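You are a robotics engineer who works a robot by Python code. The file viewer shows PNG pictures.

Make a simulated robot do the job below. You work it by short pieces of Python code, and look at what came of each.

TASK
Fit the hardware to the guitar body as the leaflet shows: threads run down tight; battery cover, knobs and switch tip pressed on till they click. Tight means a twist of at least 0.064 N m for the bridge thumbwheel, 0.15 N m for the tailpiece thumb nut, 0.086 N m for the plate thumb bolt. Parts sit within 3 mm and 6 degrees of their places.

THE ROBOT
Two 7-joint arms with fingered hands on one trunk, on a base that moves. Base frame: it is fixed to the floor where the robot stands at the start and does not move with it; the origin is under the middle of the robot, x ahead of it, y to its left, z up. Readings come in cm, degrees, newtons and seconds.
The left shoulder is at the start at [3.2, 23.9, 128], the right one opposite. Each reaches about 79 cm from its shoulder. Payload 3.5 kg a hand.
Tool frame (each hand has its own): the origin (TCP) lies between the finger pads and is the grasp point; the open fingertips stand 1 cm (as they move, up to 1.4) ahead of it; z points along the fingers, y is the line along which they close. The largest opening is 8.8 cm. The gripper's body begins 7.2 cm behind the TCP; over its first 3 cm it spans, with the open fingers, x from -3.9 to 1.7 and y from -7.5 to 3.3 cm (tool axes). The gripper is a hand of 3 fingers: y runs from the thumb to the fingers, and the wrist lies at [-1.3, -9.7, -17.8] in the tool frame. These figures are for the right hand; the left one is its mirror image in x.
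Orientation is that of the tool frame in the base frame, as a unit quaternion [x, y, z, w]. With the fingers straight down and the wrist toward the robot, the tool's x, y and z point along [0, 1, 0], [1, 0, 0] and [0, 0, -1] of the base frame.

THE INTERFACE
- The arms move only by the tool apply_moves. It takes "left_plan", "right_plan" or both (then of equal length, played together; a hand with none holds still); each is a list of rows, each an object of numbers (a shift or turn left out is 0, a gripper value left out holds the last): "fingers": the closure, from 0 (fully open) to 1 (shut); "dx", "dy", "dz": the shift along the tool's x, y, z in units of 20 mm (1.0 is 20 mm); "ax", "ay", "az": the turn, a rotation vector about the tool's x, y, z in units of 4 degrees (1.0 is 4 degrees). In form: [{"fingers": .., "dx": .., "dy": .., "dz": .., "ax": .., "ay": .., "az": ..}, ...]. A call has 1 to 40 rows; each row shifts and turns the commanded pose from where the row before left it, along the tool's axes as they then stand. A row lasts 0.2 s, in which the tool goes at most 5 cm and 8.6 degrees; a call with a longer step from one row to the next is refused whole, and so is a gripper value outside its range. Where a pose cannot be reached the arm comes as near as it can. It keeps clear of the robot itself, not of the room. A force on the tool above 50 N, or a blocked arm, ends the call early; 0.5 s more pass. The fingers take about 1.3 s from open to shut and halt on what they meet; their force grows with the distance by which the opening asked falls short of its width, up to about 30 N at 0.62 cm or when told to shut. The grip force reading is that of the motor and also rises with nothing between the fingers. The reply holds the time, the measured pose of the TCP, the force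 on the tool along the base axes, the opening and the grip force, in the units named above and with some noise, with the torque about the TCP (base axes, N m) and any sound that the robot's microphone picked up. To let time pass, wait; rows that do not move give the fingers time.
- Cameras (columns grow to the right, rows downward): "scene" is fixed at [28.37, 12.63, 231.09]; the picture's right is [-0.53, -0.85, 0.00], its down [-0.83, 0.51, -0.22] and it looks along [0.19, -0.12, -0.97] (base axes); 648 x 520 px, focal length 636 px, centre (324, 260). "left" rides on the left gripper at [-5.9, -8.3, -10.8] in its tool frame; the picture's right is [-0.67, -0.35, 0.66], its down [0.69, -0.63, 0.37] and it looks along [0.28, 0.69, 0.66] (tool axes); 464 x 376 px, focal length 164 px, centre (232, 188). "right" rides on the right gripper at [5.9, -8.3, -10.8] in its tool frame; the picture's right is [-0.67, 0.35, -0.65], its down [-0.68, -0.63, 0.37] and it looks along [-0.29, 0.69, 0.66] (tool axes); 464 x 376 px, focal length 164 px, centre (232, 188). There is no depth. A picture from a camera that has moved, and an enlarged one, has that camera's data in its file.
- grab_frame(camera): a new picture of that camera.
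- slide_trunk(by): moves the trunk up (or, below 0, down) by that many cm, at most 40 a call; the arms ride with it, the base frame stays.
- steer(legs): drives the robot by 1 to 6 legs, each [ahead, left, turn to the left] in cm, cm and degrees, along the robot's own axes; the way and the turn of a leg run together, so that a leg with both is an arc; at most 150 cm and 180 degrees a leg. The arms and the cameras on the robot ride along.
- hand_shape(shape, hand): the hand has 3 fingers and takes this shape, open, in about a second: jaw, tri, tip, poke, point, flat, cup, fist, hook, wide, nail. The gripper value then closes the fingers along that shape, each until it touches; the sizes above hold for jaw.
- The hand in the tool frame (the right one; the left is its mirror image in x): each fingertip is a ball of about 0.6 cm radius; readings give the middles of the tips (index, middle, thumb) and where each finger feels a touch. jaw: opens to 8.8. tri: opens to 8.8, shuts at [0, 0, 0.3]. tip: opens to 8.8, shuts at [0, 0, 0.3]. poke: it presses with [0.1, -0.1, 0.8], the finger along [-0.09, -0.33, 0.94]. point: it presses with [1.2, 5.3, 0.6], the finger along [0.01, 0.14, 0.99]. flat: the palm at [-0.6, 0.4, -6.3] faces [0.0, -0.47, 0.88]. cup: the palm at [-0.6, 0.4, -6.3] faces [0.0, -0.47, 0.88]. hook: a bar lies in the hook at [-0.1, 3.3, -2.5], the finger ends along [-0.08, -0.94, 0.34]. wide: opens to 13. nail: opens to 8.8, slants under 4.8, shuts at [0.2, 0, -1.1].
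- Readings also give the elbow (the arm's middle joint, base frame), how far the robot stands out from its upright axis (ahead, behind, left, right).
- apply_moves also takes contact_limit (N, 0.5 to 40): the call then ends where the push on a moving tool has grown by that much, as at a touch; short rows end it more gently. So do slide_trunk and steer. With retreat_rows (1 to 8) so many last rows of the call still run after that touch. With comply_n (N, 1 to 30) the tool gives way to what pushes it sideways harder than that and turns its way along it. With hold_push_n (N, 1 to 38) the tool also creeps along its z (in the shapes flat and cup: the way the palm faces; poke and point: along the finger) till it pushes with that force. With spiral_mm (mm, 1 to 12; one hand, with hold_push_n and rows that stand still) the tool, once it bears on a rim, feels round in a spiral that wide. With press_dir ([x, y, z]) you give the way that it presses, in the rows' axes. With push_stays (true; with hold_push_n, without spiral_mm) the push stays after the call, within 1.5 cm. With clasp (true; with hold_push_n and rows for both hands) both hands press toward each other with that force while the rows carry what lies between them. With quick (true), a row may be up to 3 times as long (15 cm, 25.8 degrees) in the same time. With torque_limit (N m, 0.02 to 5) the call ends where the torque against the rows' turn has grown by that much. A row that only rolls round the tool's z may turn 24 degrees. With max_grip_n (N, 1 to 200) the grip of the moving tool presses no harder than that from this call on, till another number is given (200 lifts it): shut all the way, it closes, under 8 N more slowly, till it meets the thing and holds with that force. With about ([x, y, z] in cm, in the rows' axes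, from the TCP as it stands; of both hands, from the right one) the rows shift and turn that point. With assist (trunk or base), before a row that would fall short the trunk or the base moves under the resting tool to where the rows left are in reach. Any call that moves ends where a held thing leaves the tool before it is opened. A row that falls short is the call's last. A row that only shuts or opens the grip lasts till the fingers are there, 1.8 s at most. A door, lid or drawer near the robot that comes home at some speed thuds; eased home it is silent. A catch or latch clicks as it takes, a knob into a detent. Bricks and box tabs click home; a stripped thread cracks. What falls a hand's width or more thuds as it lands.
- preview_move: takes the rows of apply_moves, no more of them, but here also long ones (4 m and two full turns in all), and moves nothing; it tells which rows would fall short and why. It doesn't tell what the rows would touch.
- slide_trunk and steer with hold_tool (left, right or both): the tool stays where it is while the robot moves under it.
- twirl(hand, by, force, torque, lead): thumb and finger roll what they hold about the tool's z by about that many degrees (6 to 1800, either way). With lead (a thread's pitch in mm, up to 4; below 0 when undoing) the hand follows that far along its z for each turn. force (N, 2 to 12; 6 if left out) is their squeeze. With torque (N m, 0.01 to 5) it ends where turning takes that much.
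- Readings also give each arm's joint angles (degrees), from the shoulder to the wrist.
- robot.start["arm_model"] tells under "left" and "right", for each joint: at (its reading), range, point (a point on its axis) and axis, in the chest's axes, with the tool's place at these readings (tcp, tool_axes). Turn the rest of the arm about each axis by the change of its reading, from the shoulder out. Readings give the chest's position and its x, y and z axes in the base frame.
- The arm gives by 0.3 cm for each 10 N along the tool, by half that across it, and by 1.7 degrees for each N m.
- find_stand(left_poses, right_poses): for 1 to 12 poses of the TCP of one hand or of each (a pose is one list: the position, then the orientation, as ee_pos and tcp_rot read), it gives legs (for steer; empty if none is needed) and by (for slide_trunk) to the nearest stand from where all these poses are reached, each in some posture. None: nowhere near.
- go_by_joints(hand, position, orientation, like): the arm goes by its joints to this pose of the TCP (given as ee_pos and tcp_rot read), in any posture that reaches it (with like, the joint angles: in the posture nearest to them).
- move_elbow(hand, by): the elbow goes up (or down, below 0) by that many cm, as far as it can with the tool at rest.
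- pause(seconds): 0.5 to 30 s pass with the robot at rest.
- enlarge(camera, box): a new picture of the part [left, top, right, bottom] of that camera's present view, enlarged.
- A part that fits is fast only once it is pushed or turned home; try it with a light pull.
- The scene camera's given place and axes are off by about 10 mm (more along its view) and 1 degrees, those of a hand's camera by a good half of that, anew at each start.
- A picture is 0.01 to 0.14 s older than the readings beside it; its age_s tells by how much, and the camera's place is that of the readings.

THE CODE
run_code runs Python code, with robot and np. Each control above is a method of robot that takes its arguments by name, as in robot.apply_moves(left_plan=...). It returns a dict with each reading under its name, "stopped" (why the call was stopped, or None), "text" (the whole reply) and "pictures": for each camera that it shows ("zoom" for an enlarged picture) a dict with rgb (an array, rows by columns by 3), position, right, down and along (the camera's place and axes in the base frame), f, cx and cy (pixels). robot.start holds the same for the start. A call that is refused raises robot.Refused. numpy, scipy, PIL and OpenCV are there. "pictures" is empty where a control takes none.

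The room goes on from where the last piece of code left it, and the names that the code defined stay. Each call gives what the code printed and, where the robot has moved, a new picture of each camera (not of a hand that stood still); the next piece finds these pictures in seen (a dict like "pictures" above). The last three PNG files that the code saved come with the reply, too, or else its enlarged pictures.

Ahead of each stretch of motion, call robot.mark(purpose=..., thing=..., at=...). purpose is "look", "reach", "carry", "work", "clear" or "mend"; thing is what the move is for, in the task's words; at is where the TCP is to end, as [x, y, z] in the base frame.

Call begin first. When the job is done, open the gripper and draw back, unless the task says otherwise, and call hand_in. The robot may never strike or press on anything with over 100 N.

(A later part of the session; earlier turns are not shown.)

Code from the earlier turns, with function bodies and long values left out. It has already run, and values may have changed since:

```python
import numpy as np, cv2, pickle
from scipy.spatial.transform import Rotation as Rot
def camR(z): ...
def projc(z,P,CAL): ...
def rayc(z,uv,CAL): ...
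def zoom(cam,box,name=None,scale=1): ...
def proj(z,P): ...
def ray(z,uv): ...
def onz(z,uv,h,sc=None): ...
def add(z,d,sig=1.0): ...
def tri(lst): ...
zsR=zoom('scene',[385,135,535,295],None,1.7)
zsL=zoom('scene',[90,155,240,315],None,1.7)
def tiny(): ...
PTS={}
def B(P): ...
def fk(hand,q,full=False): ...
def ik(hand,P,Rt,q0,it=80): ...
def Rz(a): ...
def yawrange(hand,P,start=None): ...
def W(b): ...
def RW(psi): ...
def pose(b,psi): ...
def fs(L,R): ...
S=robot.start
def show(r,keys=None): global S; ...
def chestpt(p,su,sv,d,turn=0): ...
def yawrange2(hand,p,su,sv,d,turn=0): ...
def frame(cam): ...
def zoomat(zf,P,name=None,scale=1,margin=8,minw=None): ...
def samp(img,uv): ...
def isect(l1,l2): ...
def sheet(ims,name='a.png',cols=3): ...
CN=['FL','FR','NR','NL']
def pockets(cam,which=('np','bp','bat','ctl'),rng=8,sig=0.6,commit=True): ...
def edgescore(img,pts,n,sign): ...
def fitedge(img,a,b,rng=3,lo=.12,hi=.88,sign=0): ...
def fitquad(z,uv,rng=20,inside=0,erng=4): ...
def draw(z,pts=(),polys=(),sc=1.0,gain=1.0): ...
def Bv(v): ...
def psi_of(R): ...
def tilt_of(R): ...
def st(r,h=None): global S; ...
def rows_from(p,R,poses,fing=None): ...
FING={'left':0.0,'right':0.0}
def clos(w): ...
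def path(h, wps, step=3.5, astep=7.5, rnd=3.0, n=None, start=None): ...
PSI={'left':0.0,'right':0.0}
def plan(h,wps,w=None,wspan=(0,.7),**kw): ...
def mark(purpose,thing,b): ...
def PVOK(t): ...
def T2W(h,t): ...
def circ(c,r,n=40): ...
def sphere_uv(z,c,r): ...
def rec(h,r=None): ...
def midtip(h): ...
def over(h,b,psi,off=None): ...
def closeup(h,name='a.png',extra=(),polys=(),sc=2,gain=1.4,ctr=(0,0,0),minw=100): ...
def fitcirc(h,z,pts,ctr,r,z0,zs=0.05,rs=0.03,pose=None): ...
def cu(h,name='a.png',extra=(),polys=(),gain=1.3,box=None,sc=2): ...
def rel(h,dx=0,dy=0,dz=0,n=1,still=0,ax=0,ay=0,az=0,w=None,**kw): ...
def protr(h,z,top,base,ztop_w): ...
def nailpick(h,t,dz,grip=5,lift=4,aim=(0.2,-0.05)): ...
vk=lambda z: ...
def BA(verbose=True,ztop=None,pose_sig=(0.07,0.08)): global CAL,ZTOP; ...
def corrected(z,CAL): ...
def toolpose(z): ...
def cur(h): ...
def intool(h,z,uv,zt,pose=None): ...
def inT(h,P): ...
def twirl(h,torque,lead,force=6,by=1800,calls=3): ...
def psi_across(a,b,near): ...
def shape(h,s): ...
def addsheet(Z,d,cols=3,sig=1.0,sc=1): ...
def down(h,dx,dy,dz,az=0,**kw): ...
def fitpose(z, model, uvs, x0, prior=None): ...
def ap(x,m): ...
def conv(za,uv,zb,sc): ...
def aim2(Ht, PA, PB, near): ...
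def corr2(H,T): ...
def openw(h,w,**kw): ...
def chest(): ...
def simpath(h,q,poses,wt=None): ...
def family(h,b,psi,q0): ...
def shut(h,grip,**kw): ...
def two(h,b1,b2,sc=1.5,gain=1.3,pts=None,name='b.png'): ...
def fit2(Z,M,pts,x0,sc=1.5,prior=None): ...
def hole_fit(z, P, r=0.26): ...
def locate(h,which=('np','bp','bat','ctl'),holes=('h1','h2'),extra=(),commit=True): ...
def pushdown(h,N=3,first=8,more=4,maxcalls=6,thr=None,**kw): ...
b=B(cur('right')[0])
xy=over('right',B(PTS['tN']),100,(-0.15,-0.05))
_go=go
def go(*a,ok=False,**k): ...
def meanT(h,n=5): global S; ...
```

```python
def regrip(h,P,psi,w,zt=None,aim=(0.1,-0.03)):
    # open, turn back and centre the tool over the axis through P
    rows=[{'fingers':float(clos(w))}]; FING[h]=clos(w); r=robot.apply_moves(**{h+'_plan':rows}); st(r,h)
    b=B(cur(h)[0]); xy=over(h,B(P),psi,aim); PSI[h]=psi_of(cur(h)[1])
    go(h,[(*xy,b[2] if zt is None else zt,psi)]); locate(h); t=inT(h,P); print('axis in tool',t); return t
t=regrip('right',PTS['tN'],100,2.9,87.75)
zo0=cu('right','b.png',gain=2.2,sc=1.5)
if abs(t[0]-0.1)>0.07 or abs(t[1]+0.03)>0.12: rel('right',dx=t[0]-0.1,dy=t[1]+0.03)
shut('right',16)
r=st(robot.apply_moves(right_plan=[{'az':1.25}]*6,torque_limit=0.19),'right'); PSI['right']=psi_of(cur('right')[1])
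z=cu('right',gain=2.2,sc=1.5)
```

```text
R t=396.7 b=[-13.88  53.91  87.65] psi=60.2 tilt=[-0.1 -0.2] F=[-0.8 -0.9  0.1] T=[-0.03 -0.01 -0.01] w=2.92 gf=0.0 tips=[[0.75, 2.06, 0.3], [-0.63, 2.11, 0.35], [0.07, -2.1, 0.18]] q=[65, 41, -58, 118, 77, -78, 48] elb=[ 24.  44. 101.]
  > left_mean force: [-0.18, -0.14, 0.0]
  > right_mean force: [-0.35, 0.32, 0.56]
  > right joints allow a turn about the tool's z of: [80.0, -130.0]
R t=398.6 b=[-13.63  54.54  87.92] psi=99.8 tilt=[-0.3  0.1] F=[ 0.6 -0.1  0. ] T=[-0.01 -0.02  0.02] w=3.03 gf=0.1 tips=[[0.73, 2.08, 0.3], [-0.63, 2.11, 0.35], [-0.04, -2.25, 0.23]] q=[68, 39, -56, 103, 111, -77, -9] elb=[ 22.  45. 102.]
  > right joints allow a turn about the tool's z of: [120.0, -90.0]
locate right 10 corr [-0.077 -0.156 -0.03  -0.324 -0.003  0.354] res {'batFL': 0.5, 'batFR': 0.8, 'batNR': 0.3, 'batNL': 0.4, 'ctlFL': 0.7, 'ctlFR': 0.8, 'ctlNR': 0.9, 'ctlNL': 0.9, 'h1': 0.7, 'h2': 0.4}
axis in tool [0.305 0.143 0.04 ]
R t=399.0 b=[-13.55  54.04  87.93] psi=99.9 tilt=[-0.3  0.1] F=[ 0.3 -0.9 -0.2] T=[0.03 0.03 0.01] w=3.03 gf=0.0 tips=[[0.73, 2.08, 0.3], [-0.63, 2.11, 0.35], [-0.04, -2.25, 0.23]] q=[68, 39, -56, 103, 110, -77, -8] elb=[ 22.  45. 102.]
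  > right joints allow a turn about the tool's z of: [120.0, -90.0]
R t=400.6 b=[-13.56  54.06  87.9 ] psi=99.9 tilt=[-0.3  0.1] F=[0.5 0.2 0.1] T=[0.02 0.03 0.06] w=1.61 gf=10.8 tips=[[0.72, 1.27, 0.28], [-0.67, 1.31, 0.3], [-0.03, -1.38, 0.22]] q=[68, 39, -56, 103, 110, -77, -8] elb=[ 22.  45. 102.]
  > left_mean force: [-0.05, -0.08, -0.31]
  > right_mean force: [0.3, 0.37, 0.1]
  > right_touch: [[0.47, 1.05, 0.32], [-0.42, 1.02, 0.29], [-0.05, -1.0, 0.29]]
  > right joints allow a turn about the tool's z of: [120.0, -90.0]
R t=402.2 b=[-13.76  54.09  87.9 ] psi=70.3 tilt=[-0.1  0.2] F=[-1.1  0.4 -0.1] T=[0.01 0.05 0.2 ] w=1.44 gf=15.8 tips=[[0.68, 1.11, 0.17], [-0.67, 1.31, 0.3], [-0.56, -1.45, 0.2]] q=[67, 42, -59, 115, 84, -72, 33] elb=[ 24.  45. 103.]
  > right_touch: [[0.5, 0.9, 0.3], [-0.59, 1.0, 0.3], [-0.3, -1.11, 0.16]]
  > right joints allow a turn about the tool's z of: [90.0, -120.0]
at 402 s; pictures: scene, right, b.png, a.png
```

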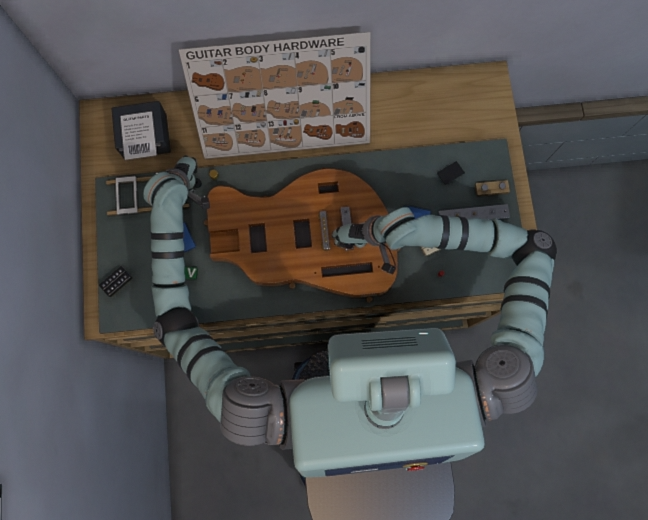

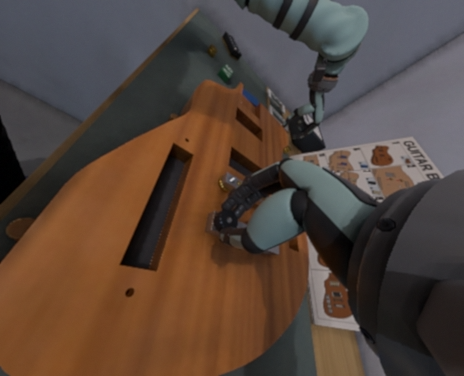

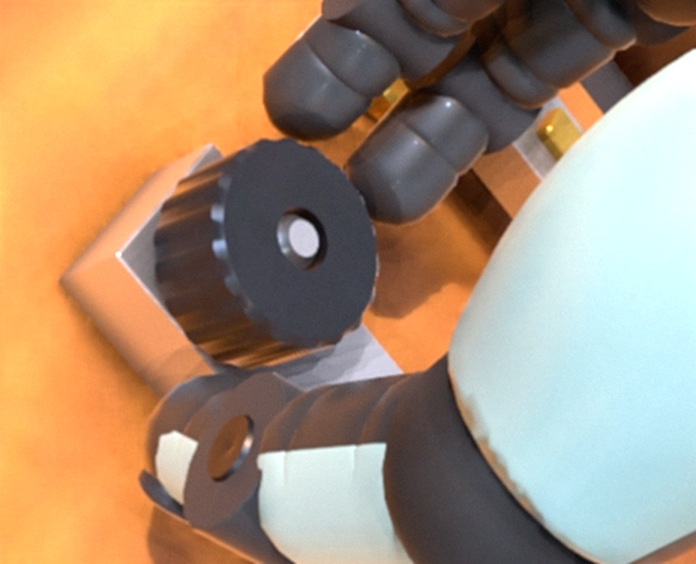

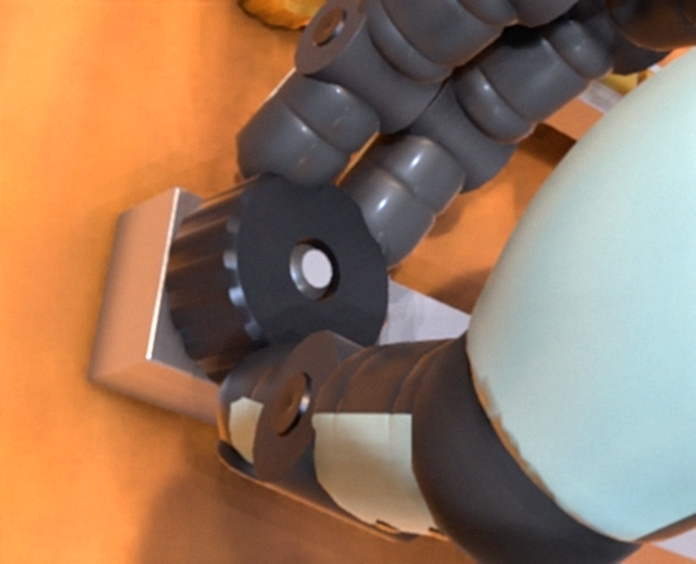

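```python
meanT('right',4); tiny()
```

```text
Tz [0.19 0.17 0.15 0.1 ] mean [-0.017  0.     0.152] F tool [ 1.38  -0.394  0.015] gf 15.4 [[0.83, 1.11, 0.35], [-0.88, 1.31, 0.3], [0.25, -1.29, 0.25]]
at 404 s; pictures: scene, t.png
```

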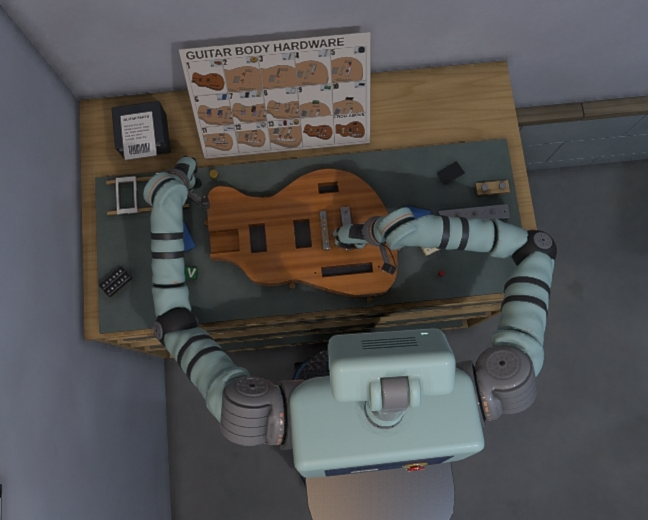

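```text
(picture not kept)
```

```python
mark('clear','tailpiece thumb nut',(-13.7,54.1,92))
openw('right',3.2)
b=B(cur('right')[0]); PSI['right']=psi_of(cur('right')[1])
go('right',[(b[0],b[1],91.5,PSI['right'])],step=3)
shape('right','jaw')
fR=np.array([PTS['fR%d'%i] for i in(1,2,3,4)]); cR=B(fR.mean(0)); ps=psi_across(fR[0]+fR[3],fR[1]+fR[2],0); print(cR,ps)
xy=over('right',cR,ps,(-0.15,-0.05))
mark('reach','foam pad',(*xy,84.5))
go('right',[(xy[0]-2,xy[1]-1,91.5,ps+8),(*xy,88,ps),(*xy,84.6,ps)],w=5.0)
for k in('np','bp','bat','ctl'):
    Q=np.array([B(PTS[k+c]) for c in CN]); print(k,Q.mean(0),'size',(Q[1,0]+Q[2,0]-Q[0,0]-Q[3,0])/2,(Q[0,1]+Q[1,1]-Q[2,1]-Q[3,1])/2,'yaw',np.degrees(np.arctan2(-(Q[0,0]+Q[1,0]-Q[2,0]-Q[3,0]),(Q[0,1]+Q[1,1]-Q[2,1]-Q[3,1]))),np.degrees(np.arctan2((Q[1,1]+Q[2,1]-Q[0,1]-Q[3,1]),(Q[1,0]+Q[2,0]-Q[0,0]-Q[3,0]))))
zn=cu('left',box=[184,190,284,271],extra=[PTS['nutL']],sc=1.3); print(inT('left',PTS['nutL']))
```

```text
R t=405.6 b=[-13.64  54.16  87.97] psi=70.1 tilt=[0.  0.3] F=[-1.2  0.3 -0.1] T=[ 0.   -0.03  0.03] w=3.19 gf=0.0 tips=[[0.7, 2.2, 0.34], [-0.73, 2.24, 0.4], [0.17, -2.32, 0.25]] q=[67, 42, -59, 115, 84, -72, 33] elb=[ 23.  45. 103.]
  > left_mean force: [0.04, -0.05, -0.06]
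  > right_mean force: [-0.89, 0.76, -0.51]
  > right joints allow a turn about the tool's z of: [90.0, -120.0]
R t=406.8 b=[-13.71  54.    91.42] psi=70.0 tilt=[0.1 0.2] F=[ 0.1  0.6 -0.2] T=[-0.01 -0.   -0.01] w=3.2 gf=0.0 tips=[[0.7, 2.2, 0.34], [-0.73, 2.24, 0.4], [-0.08, -2.3, 0.25]] q=[71, 43, -57, 117, 89, -76, 35] elb=[ 24.  45. 105.]
  > right joints allow a turn about the tool's z of: [90.0, -110.0]
R t=407.7 b=[-13.72  54.    91.41] psi=70.0 tilt=[0.1 0.2] F=[-0.4 -0.8 -0.1] T=[-0.01 -0.   -0.02] w=8.62 gf=0.0 tips=[[0.45, 4.87, 0.19], [-0.9, 4.86, 0.31], [-0.01, -4.88, 0.21]] q=[71, 43, -57, 117, 89, -76, 35] elb=[ 24.  45. 105.]
[ 3.747 60.941 82.063] -18.55303945597406
R t=411.1 b=[ 3.91 61.13 84.53] psi=-18.8 tilt=[-0.1 -0.2] F=[ 0.  -0.1 -0.1] T=[0.02 0.04 0.01] w=4.83 gf=0.1 tips=[[0.52, 3.13, 0.36], [-1.0, 3.11, 0.3], [0.08, -3.13, 0.2]] q=[66, 55, -66, 118, 71, -109, 131] elb=[ 29.  42. 105.]
  > right joints allow a turn about the tool's z of: [30.0, -320.0]
np [-34.972  58.268  85.474] size 3.912012390022319 7.100856824124303 yaw -0.1827760425615689 -0.18865237159110804
bp [-24.278  58.231  85.473] size 3.9092232760917494 7.100115275551257 yaw -0.11065327927508048 -0.16419512725297258
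bat [-16.947  69.015  85.472] size 4.953295070683939 2.7541848973285354 yaw -0.21014131719352613 -0.31820513269750844
ctl [-14.714  48.414  85.473] size 12.108298456865242 2.5323829825331856 yaw -0.08075440635688438 -0.183218320116597
[-0.247  0.011  2.424]
at 411 s; pictures: scene, right, a.png
```

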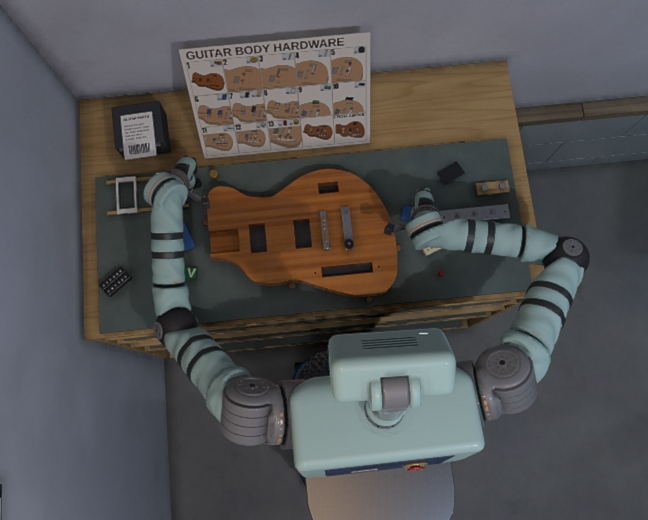

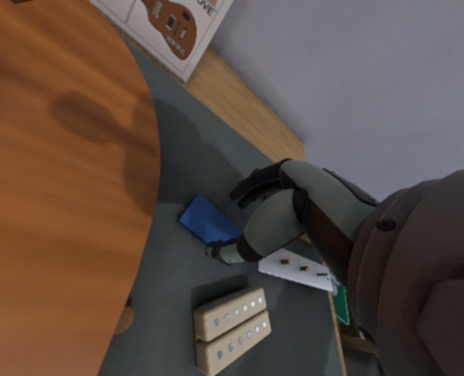

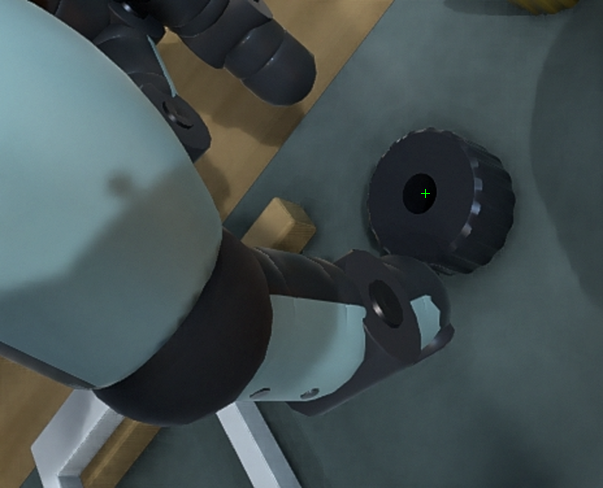

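```python
t=intool('left',zn,(420,194),2.42); print(t)
mark('reach','tailpiece thumb nut',(-49.1,74.7,82.5))
down('left',t[0],t[1]+0.05,2.38)
shut('left',8)
hb=np.array([0,-.15,1.1]); PSL=-25
xy=over('left',B(PTS['tF']),PSL,hb); zz0=PTS['tF'][2]+hb[2]+0.9
mark('carry','tailpiece thumb nut',(*xy,zz0))
b=B(cur('left')[0])
go('left',[(b[0],b[1],91.5,-10),(xy[0]-2,xy[1]+.7,92.3,PSL),(*xy,zz0,PSL)],rnd=3,step=3)
z=cu('left',gain=1.7,extra=[PTS['tF']],box=[194,190,284,263])
```

```text
[-0.164  0.076  2.42 ]
L t=411.9 b=[-49.07  74.71  82.55] psi=-10.2 tilt=[-0.1 -0.2] F=[-0.   0.5 -0.3] T=[0.01 0.   0.02] w=3.26 gf=0.0 tips=[[0.02, 2.23, 0.33], [0.8, -0.33, -3.88], [-0.04, -2.45, 0.31]] q=[43, 38, -3, 74, 65, -83, 18] elb=[-52.  37.  94.]
  > left joints allow a turn about the tool's z of: [50.0, -120.0]
L t=413.5 b=[-49.06  74.72  82.57] psi=-10.2 tilt=[-0.1 -0.1] F=[ 0.2 -0.6  0.4] T=[-0.03  0.02  0.01] w=1.68 gf=8.6 tips=[[-0.04, 1.5, 0.33], [0.69, -0.41, -4.5], [0.02, -1.44, 0.18]] q=[43, 38, -3, 74, 65, -83, 18] elb=[-52.  37.  94.]
  > left_mean force: [0.02, -0.25, 0.11]
  > left_touch: [[-0.06, 1.14, 0.3], -, [-0.14, -1.06, 0.3]]
  > right_mean force: [0.03, -0.19, 0.07]
  > left joints allow a turn about the tool's z of: [50.0, -120.0]
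L t=418.2 b=[-13.48  62.54  89.7 ] psi=-24.9 tilt=[0.2 0.1] F=[-0.1 -0.3 -0.7] T=[-0.04  0.01  0.01] w=1.66 gf=8.3 tips=[[-0.09, 1.41, 0.35], [0.72, -0.17, -4.87], [0.02, -1.44, 0.18]] q=[53, 17, -33, 106, 63, -115, 70] elb=[-40.  41.  93.]
  > left_touch: [[0.04, 1.07, 0.35], -, [-0.09, -0.94, 0.16]]
  > left joints allow a turn about the tool's z of: [150.0, -60.0]
at 418 s; pictures: scene, left, a.png
```

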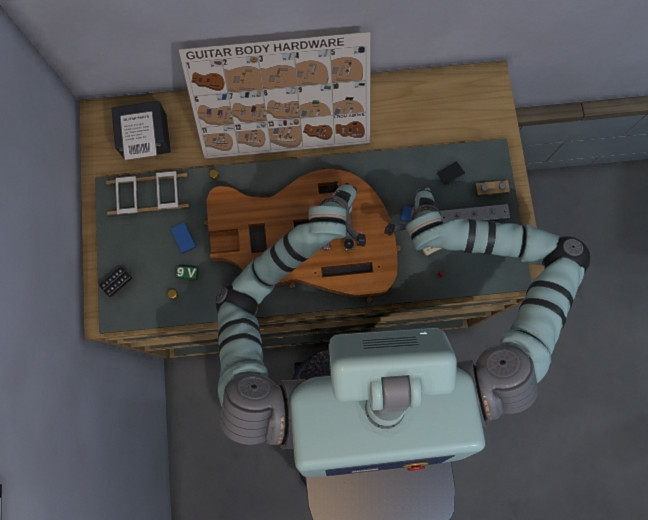

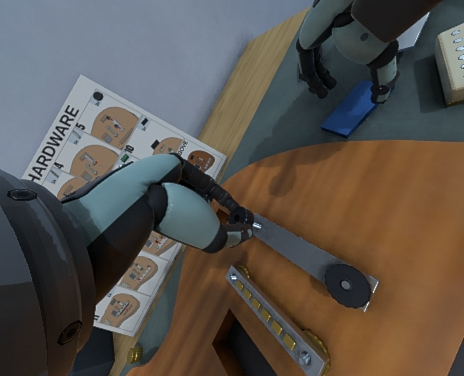

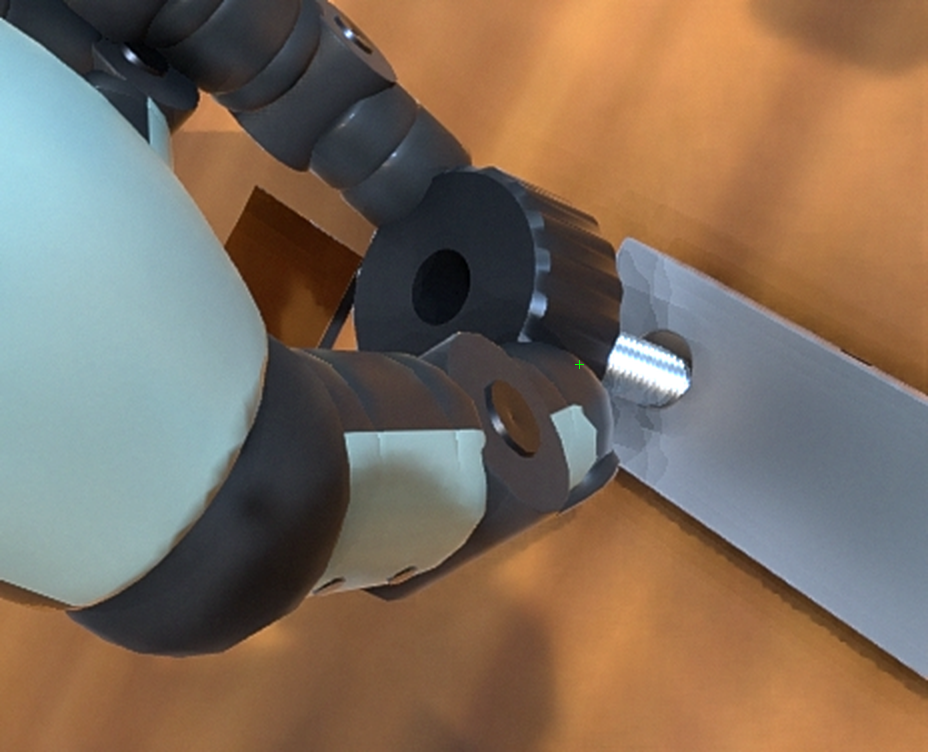

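```python
znl=z
def marks(h,names,name='b.png',gain=1.3):
    zf=frame(h); Z=[zoomat(zf,[PTS[n]]) for n in names]
    ims=[]
    for q,n in zip(Z,names):
        u=proj(q,PTS[n])[0]; x0=int(np.clip(u[0]-60,0,464-120)); y0=int(np.clip(u[1]-60,0,376-120))
        c=dict(q); c['rgb']=q['rgb'][y0:y0+120,x0:x0+120]; c['cx']=q['cx']-x0; c['cy']=q['cy']-y0; ims.append(c)
    sheet([draw(c,[proj(c,PTS[n])[0]],sc=2.5,gain=gain) for c,n in zip(ims,names)],name,len(names)); return list(zip(names,ims))
def picks(M,pts):
    return [(n,c,(np.array(p,float)-[300*i,0])/2.5) for i,((n,c),p) in enumerate(zip(M,pts)) if p is not None]
M=marks('left',['tN','bF','bN','bpFR','batFR'])
```

```text
at 418 s; pictures: b.png
```

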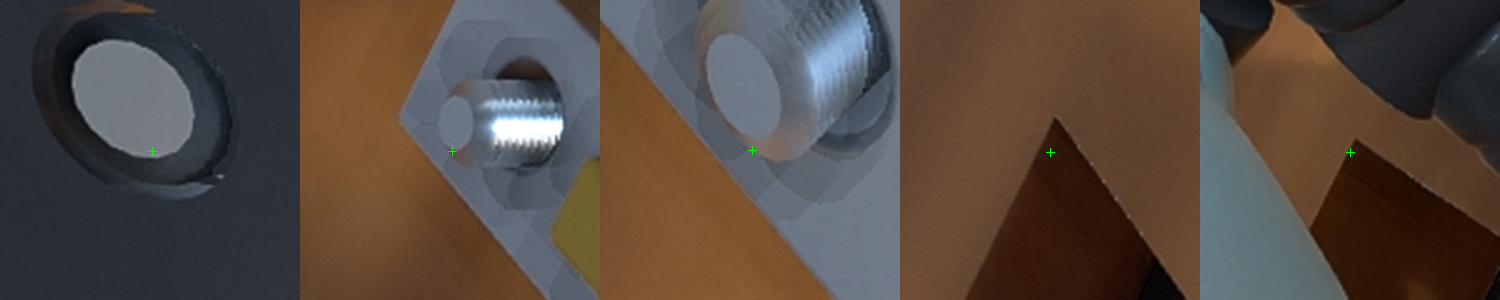

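```python
locate('left',which=(),holes=(),extra=picks(M,[(133,99),(456,122),(744,86),(1056,117),(1356,139)]))
sd=BA()
x=fitcirc('left',znl,[(533,260),(528,222),(510,190),(475,170),(440,180),(380,228),(360,268),(356,315),(362,345),(524,320)],(442,286),1.085,0.0,zs=0.07,rs=0.015)
hb=x[:3]+1.1*np.array([x[3],x[4],1]); t=inT('left',PTS['tF']); d=t-hb; print(hb,t,d,intool('left',znl,(662,374),cur('left')[0][2]-86.67))
assert np.abs(d[:2]).max()<.6
mark('carry','tailpiece thumb nut',(-13.6,62.3,88.1))
robot.apply_moves(left_plan=[dict(dx=float(d[0])/2,dy=float(d[1])/2,dz=float(d[2]-0.25)/4),dict(dz=float(d[2]-0.25)/4)])
pushdown('left',3,first=12)
z=cu('left',gain=1.7,box=[194,190,284,263],sc=1.5)
```

```text
locate left 5 corr [-0.016  0.113 -0.139 -0.009 -0.029  0.03 ] res {'tN': 0.7, 'bF': 0.6, 'bN': 0.6, 'bpFR': 1.1, 'batFR': 0.7}
scene [-0.059  0.723 -1.232 -0.66  -0.093 -0.994] +- [0.343 0.454 0.149 0.171 0.126 0.052]
left [-0.251  0.184 -0.094  0.232  0.01   0.678] +- [0.056 0.052 0.055 0.077 0.09  0.066]
right [ 0.056 -0.285 -0.992 -0.163 -0.232  0.502] +- [0.041 0.036 0.042 0.053 0.051 0.049]
ztop 85.47+-0.04 rms 0.70 worst [('npFL', 'left', 2.7), ('npFL', 'right', 2.6), ('r2NL', 'left', 2.4), ('batNR', 'right', 2.3), ('bpFR', 'right', 2.2)] viewsd [0.045 0.05  0.037 0.061 0.031 0.074]
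centre [0.11  0.066 0.068] axis tilt(x,y) deg [-1.505 -1.635] r 1.047315030849204 res 3.0588315089492855
[0.081 0.035 1.168] [ 0.028 -0.209  1.849] [-0.053 -0.244  0.681] [-0.061 -0.259  3.073]
L t=422.5 b=[-13.77  62.23  88.21] psi=-25.0 tilt=[0.2 0.1] F=[ 1.1 -0.3  2.4] T=[-0.   -0.01  0.  ] w=1.66 gf=7.7 tips=[[-0.13, 1.41, 0.31], [0.72, -0.17, -4.87], [-0.09, -1.4, 0.16]] q=[52, 18, -34, 106, 61, -112, 69] elb=[-40.  41.  92.]
  > left_mean force: [-0.89, -1.12, 2.93]
  > left_touch: [[-0.07, 1.15, 0.3], -, [-0.1, -1.05, 0.26]]
  > right_mean force: [-0.07, -0.25, -0.07]
  > left joints allow a turn about the tool's z of: [160.0, -60.0]
at 423 s; pictures: scene, left, a.png
```

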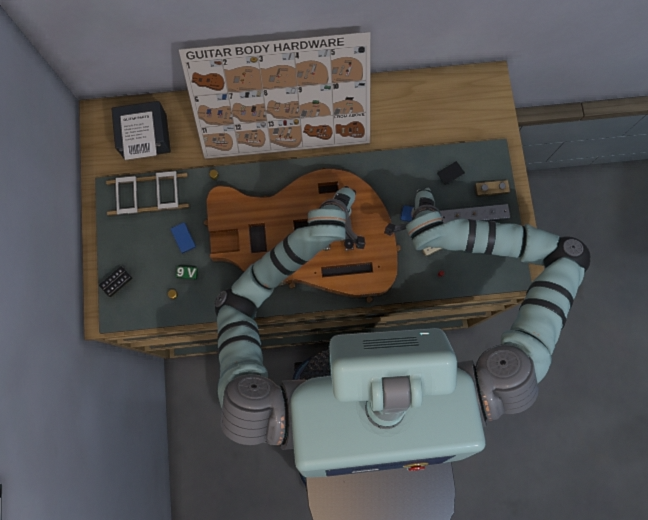

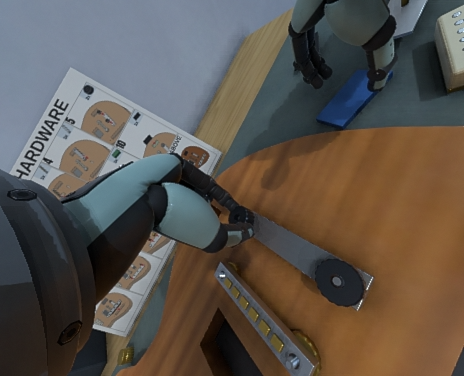

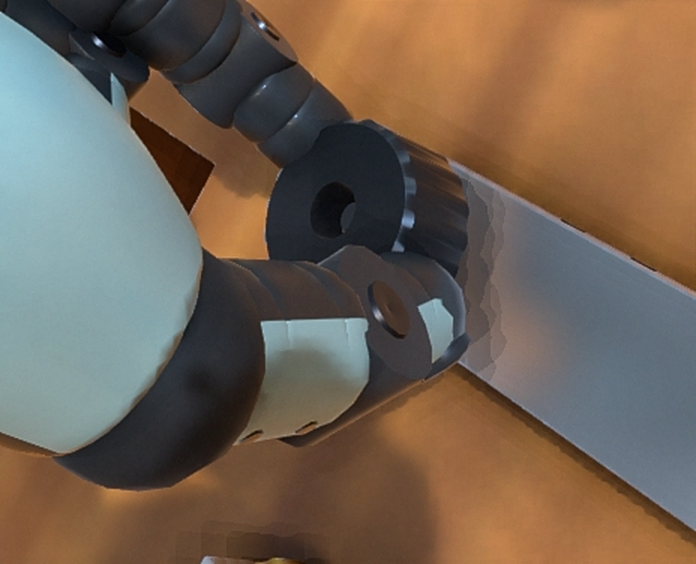

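```python
mark('work','tailpiece thumb nut',(-13.7,62.25,87.8))
for k in range(2):
    r=st(robot.twirl(hand='left',by=1800 if k==0 else 400,force=8,lead=0.8),'left')
    if r['stopped']: break
FING['left']=clos(r['left_gripper_width'])
z=cu('left',gain=1.7,box=[194,190,284,263],sc=1.5)
```

```text
L t=481.8 b=[-13.71  62.18  87.94] psi=-25.0 tilt=[0.2 0.2] F=[ 0.6 -0.3  0. ] T=[-0.03 -0.    0.04] w=2.36 gf=0.0 tips=[[-0.7, 1.64, 0.32], [0.72, -0.36, -4.31], [0.53, -1.76, 0.28]] q=[51, 18, -34, 106, 60, -112, 68] elb=[-41.  41.  92.]
  > fingers rolled: 1104.0
  > strokes: 30
L t=520.6 b=[-13.63  62.93  88.83] psi=1.5 tilt=[-0.4 -0.1] F=[-0.5  3.  -0.1] T=[-0.    0.01  0.05] w=0.1 gf=19.5 tips=[[-0.2, 0.33, 0.3], [0.74, -0.19, -4.88], [0.24, -0.19, -0.18]] q=[56, 12, -37, 103, 59, -133, 104] elb=[-37.  42.  93.]
  > left_mean force: [3.27, -1.2, -0.22]
  > right_mean force: [-0.2, 0.11, 0.28]
  > fingers rolled: 224.0
  > strokes: 8
  > stopped: the grip shut on nothing
  STOP the grip shut on nothing
at 521 s; pictures: scene, left, a.png
```

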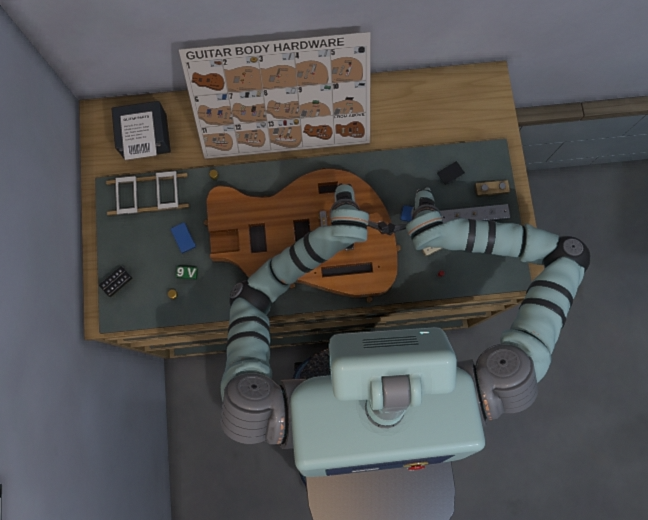

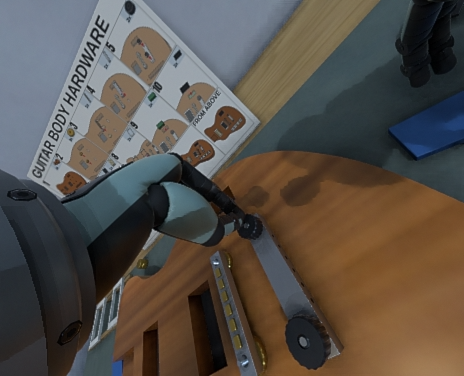

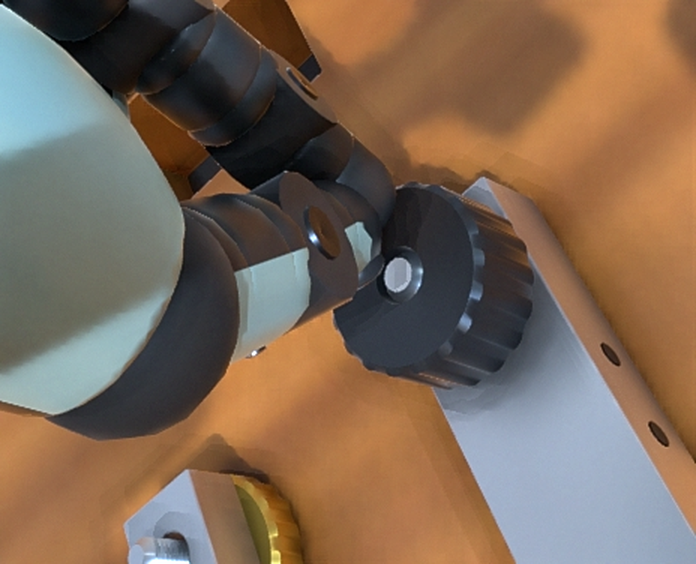

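```python
PSI['left']=1.5
mark('mend','tailpiece thumb nut',(-13.65,62.26,87.9))
shape('left','tri')
xy=over('left',B(PTS['tF']),-20,(0.1,-0.03))
go('left',[(*xy,89.0,-20)],w=3.2,n=5,wspan=(0,.8))
M=marks('left',['tN','bF','bN','bpFR','tF'])
```

```text
L t=521.5 b=[-13.62  62.93  88.84] psi=1.5 tilt=[-0.4 -0.2] F=[-0.6 -0.5  0.8] T=[-0.03 -0.01  0.  ] w=7.92 gf=0.0 tips=[[-0.53, 4.72, 0.28], [0.73, 4.55, 0.33], [0.12, -4.41, 0.27]] q=[56, 12, -37, 102, 59, -133, 104] elb=[-37.  42.  93.]
L t=523.2 b=[-13.43  62.28  88.96] psi=-20.2 tilt=[0.1 0.3] F=[ 0.5 -0.9 -0.3] T=[-0.01 -0.03 -0.02] w=3.3 gf=0.1 tips=[[-0.75, 2.19, 0.34], [0.72, 2.27, 0.38], [-0.06, -2.39, 0.19]] q=[55, 20, -38, 107, 63, -115, 79] elb=[-41.  42.  94.]
  > left joints allow a turn about the tool's z of: [160.0, -50.0]
at 523 s; pictures: scene, left, b.png
```

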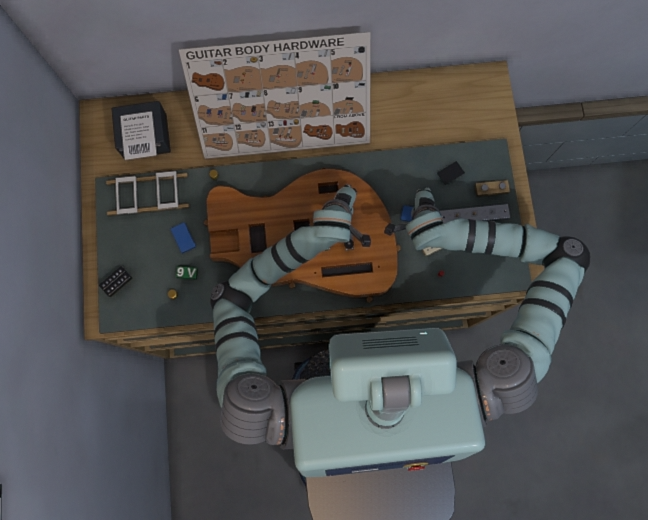

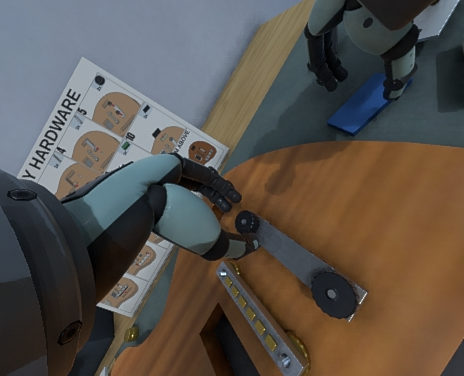

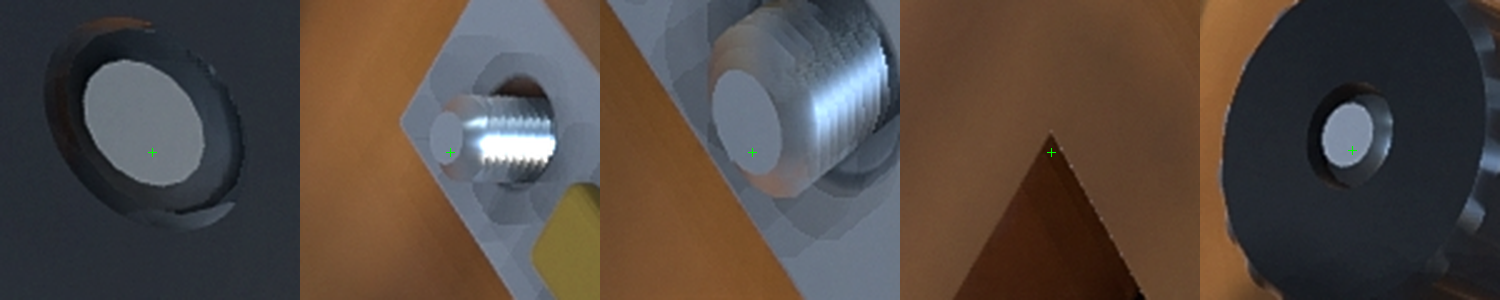

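```python
locate('left',which=(),holes=(),extra=picks(M,[(144,122),(447,138),(747,122),(1050,132),(1347,134)]))
t=inT('left',PTS['tF']); print(t)
down('left',t[0]-0.08,t[1]+0.03,t[2]-0.08)
shut('left',16)
mark('work','tailpiece thumb nut',(-13.65,62.26,87.9))
def stroke(h,deg=30,lim=0.2,row=5.0):
    r=st(robot.apply_moves(**{h+'_plan':[{'az':row/4}]*int(round(deg/row))},torque_limit=lim),h); PSI[h]=psi_of(cur(h)[1]); return r
stroke('left'); meanT('left',2)
z=cu('left',gain=1.7,box=[194,190,284,263],sc=1.5)
```

```text
locate left 5 corr [ 0.017  0.089 -0.017 -0.033  0.021  0.03 ] res {'tN': 0.3, 'bF': 1.2, 'bN': 0.2, 'bpFR': 1.3, 'tF': 0.6}
[ 0.191 -0.007  1.031]
L t=524.0 b=[-13.68  62.31  88.07] psi=-20.1 tilt=[0.1 0.3] F=[ 0.5 -0.4  0.7] T=[-0.03 -0.01 -0.01] w=3.24 gf=0.0 tips=[[-0.71, 2.28, 0.32], [0.72, 2.27, 0.38], [0.01, -2.34, 0.27]] q=[54, 20, -38, 106, 61, -112, 78] elb=[-41.  42.  93.]
  > left joints allow a turn about the tool's z of: [160.0, -60.0]
L t=525.5 b=[-13.69  62.27  88.06] psi=-20.2 tilt=[0.1 0.3] F=[ 0.4 -0.9 -0.3] T=[-0.01 -0.03  0.  ] w=1.5 gf=10.7 tips=[[-0.73, 1.46, 0.27], [0.83, 1.38, 0.36], [0.16, -1.44, 0.28]] q=[54, 20, -38, 107, 61, -112, 78] elb=[-41.  42.  93.]
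  > left_mean force: [-0.21, 0.37, 0.17]
  > left_touch: [[-0.57, 0.98, 0.33], [0.71, 0.86, 0.29], [-0.07, -0.94, 0.14]]
  > right_mean force: [0.07, -0.09, 0.17]
  > left joints allow a turn about the tool's z of: [160.0, -60.0]
L t=527.2 b=[-13.75  62.46  87.9 ] psi=-49.8 tilt=[0.1 0.4] F=[-5.1  2.6 -0.2] T=[ 0.07 -0.02  0.19] w=1.57 gf=16.3 tips=[[-0.84, 1.36, 0.37], [0.91, 1.11, 0.19], [-0.45, -1.28, 0.2]] q=[55, 26, -36, 102, 74, -95, 39] elb=[-44.  42.  95.]
  > left_touch: [[-0.62, 1.16, 0.3], [0.46, 0.92, 0.6], [-0.42, -0.92, 0.11]]
  > left joints allow a turn about the tool's z of: [130.0, -90.0]
Tz [0.19 0.22] mean [-0.025 -0.075  0.205] F tool [ 4.524 -2.207 -0.208] gf 16.3 [[-0.84, 1.36, 0.37], [0.91, 1.11, 0.19], [-0.17, -1.32, 0.13]]
at 528 s; pictures: scene, left, a.png
```

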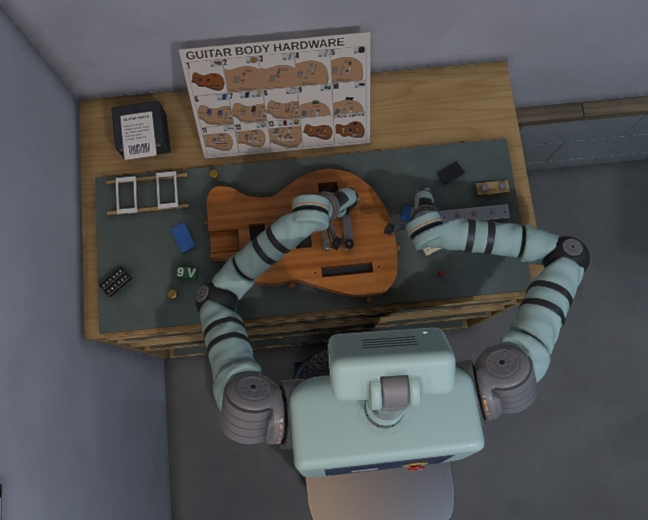

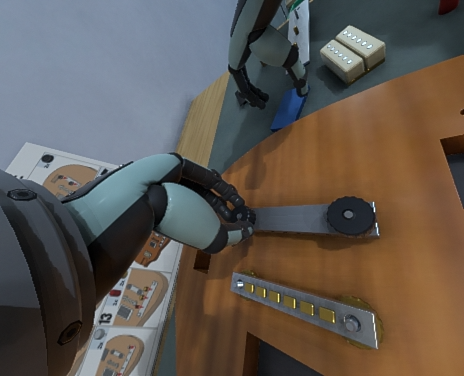

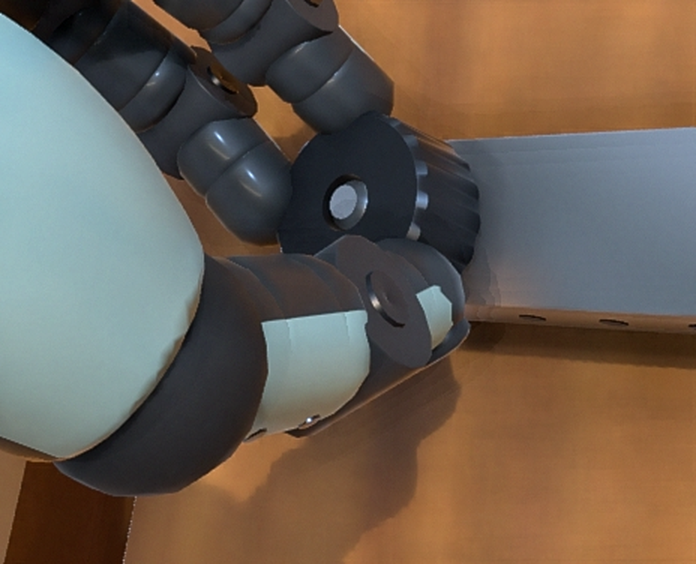

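```python
mark('clear','tailpiece thumb nut',(-13.7,62.3,92))
openw('left',3.2)
b=B(cur('left')[0]); go('left',[(b[0],b[1],91.5,PSI['left'])],step=3)
shape('left','jaw')
fL=np.array([onz(zsL,u,82.03) for u in[(582,409),(656,372),(718,506),(645,542)]]); cL=B(fL.mean(0)); ps=psi_across(fL[0]+fL[1],fL[2]+fL[3],-90); print(cL,ps)
xy=over('left',cL,ps,(0.15,-0.05))
mark('reach','foam pad',(*xy,84.6))
go('left',[(xy[0]+1.5,xy[1],91.5,ps),(*xy,88,ps),(*xy,84.6,ps)],w=5.0)
zfl=closeup('left','a.png',ctr=(-.5,0,2.5),minw=125,sc=1.6,polys=[fL])
zfr=closeup('right','b.png',ctr=(.5,0,2.5),minw=125,sc=1.6,polys=[fR])
Zc=zoom('right',[180,275,305,376],None,1.5); draw(Zc,sc=1.5).save('c.png')
```

```text
L t=530.0 b=[-13.7   62.37  88.08] psi=-49.7 tilt=[0.1 0.3] F=[-0.1 -0.9  0.2] T=[-0.02 -0.03  0.  ] w=3.15 gf=0.1 tips=[[-0.79, 2.17, 0.41], [0.79, 2.15, 0.21], [-0.06, -2.2, 0.3]] q=[55, 26, -36, 102, 74, -95, 39] elb=[-44.  42.  95.]
  > left_mean force: [0.37, 0.6, -0.52]
  > right_mean force: [-0.02, 0.05, -0.07]
  > left joints allow a turn about the tool's z of: [130.0, -90.0]
L t=531.1 b=[-13.59  62.35  91.44] psi=-50.3 tilt=[-0.  -0.2] F=[ 0.5 -0.6 -1.2] T=[ 0.02  0.02 -0.02] w=3.15 gf=0.1 tips=[[-0.79, 2.17, 0.41], [0.79, 2.15, 0.21], [-0.06, -2.2, 0.3]] q=[60, 27, -35, 103, 80, -99, 44] elb=[-44.  44.  97.]
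  > left joints allow a turn about the tool's z of: [120.0, -70.0]
L t=532.0 b=[-13.59  62.35  91.42] psi=-50.3 tilt=[-0.  -0.2] F=[ 0.4 -0.6 -0.4] T=[-0.03  0.02 -0.01] w=8.11 gf=0.0 tips=[[-0.45, 4.93, 0.15], [0.89, 4.9, 0.21], [0.03, -4.91, 0.05]] q=[60, 27, -35, 103, 80, -99, 43] elb=[-44.  44.  97.]
[-53.34   61.139  82.03 ] -69.3378504904758
L t=537.2 b=[-53.09  61.09  84.58] psi=-69.6 tilt=[0.2 0.2] F=[-1.  -0.2 -0.3] T=[-0.   -0.01 -0.03] w=5.01 gf=0.1 tips=[[-0.53, 3.09, 0.32], [0.87, 3.1, 0.28], [0.02, -3.1, 0.31]] q=[30, 55, 0, 79, 122, -108, -30] elb=[-60.  30.  97.]
  > left joints allow a turn about the tool's z of: [70.0, -230.0]
at 537 s; pictures: scene, left, a.png, b.png, c.png
```

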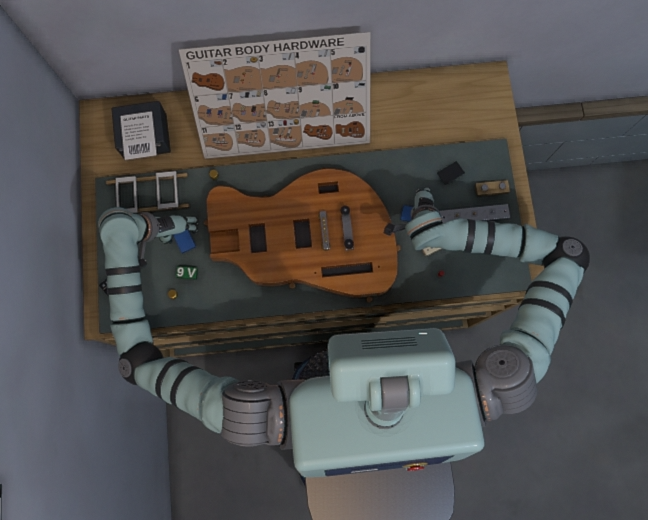

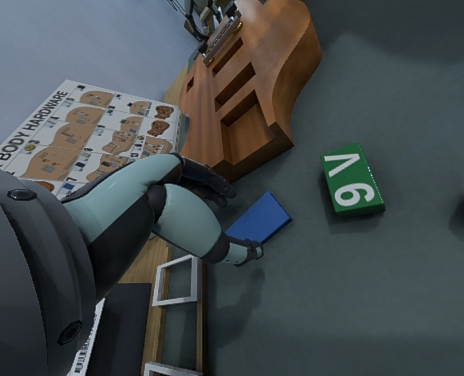

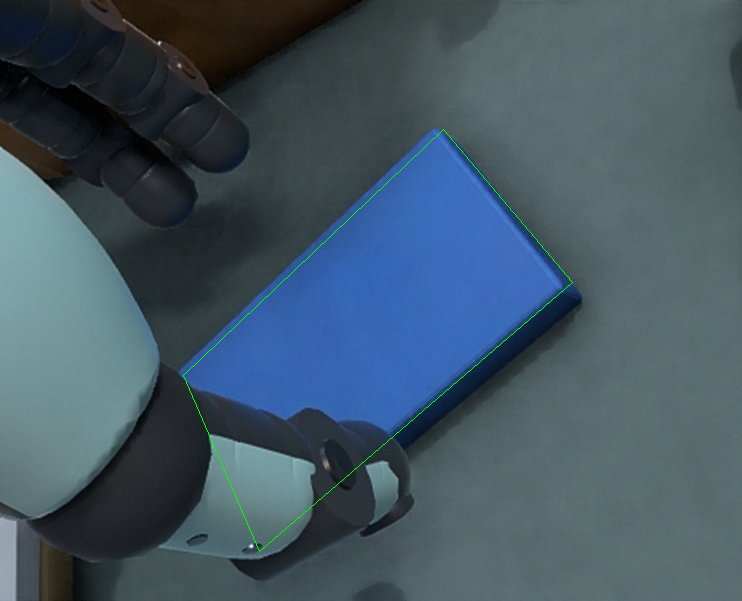

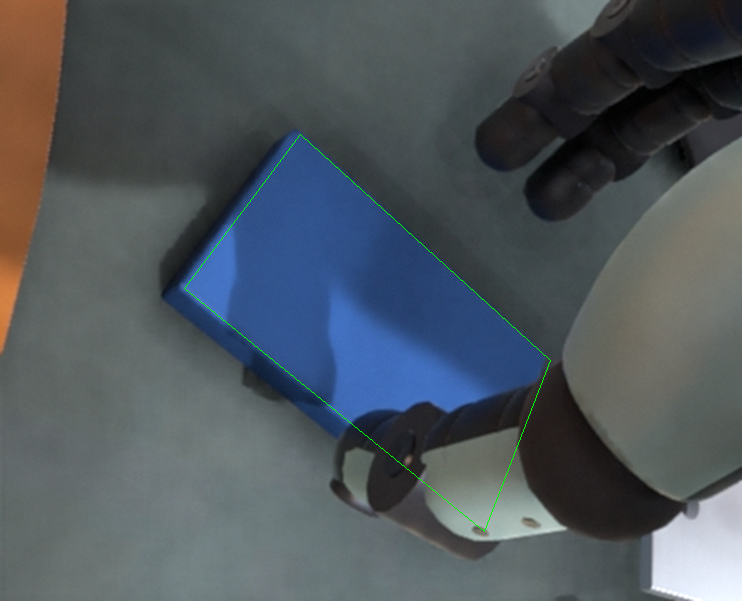

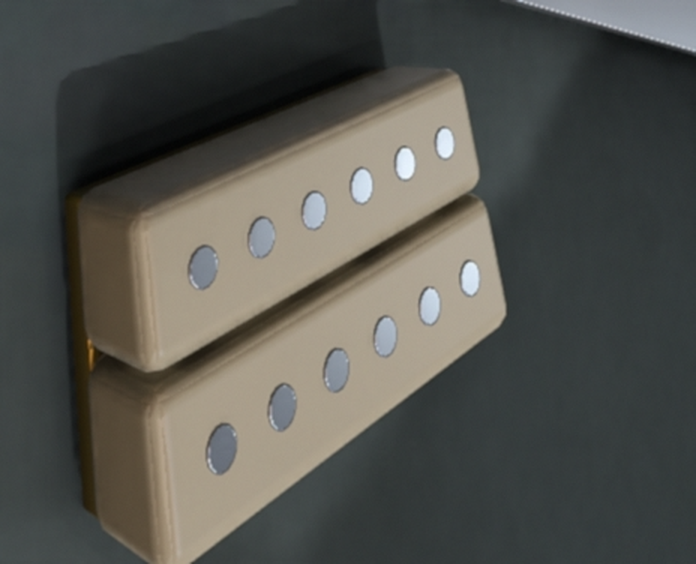

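```python
add(Zc,dict(cA1=(203,267),cA6=(445,143),cB1=(222,448),cB6=(469,277)),0.8); add(zsR,dict(cA1=(353,597),cA6=(456,547),cB1=(373,636),cB6=(477,585)),0.8)
T=inT('right',fR); print(T,T.mean(0))
t=T.mean(0)
mark('reach','foam pad',(3.8,61,82.45))
down('right',t[0]+0.15,t[1]+0.08,B(cur('right')[0])[2]-82.45)
shut('right',6)
mark('carry','foam pad',(3.8,61,85))
rel('right',dz=-2.4,n=3)
z=closeup('right','a.png',ctr=(.5,0,0.5),minw=125)
```

```text
[[ 3.297  1.505  2.325]
 [-3.411  1.555  2.353]
 [-3.343 -2.068  2.341]
 [ 3.343 -2.05   2.347]] [-0.028 -0.264  2.341]
R t=538.0 b=[ 3.7  61.06 82.63] psi=-18.7 tilt=[ 0.1 -0.3] F=[ 0.3  0.3 -0.6] T=[-0.02 -0.01 -0.01] w=4.83 gf=0.0 tips=[[0.52, 3.13, 0.36], [-1.0, 3.11, 0.3], [0.08, -3.13, 0.2]] q=[64, 54, -67, 117, 67, -108, 131] elb=[ 29.  42. 104.]
  > right joints allow a turn about the tool's z of: [20.0, -320.0]
R t=539.7 b=[ 3.64 61.1  82.63] psi=-18.8 tilt=[-0.1 -0.3] F=[-0.2 -1.2  2.2] T=[ 0.    0.02 -0.01] w=3.13 gf=5.0 tips=[[0.52, 2.08, 0.43], [-0.88, 2.09, 0.33], [0.01, -2.46, 0.29]] q=[64, 54, -67, 117, 67, -108, 131] elb=[ 29.  42. 104.]
  > left_mean force: [0.11, -0.07, -0.11]
  > right_mean force: [-0.24, 0.04, 0.8]
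  > right_touch: [[0.45, 1.72, 0.47], [-0.88, 1.7, 0.46], [-0.04, -1.99, 0.49]]
  > right joints allow a turn about the tool's z of: [20.0, -320.0]
R t=540.8 b=[ 3.78 60.86 84.01] psi=-18.8 tilt=[-0.2 -0.3] F=[-0.1  0.   0.9] T=[-0.04 -0.01  0.03] w=1.66 gf=0.0 tips=[[0.45, 1.29, 0.31], [-0.84, 1.34, 0.34], [0.02, -1.39, 0.21]] q=[65, 54, -66, 119, 70, -110, 132] elb=[ 29.  42. 105.]
  > right joints allow a turn about the tool's z of: [20.0, -320.0]
  > stopped in row 3 (right hand): the held thing left the tool; the commanded pose is now the measured one
  STOP stopped in row 3 (right hand): the held thing left the tool; the commanded pose is now the measured one
at 541 s; pictures: scene, right, a.png
```

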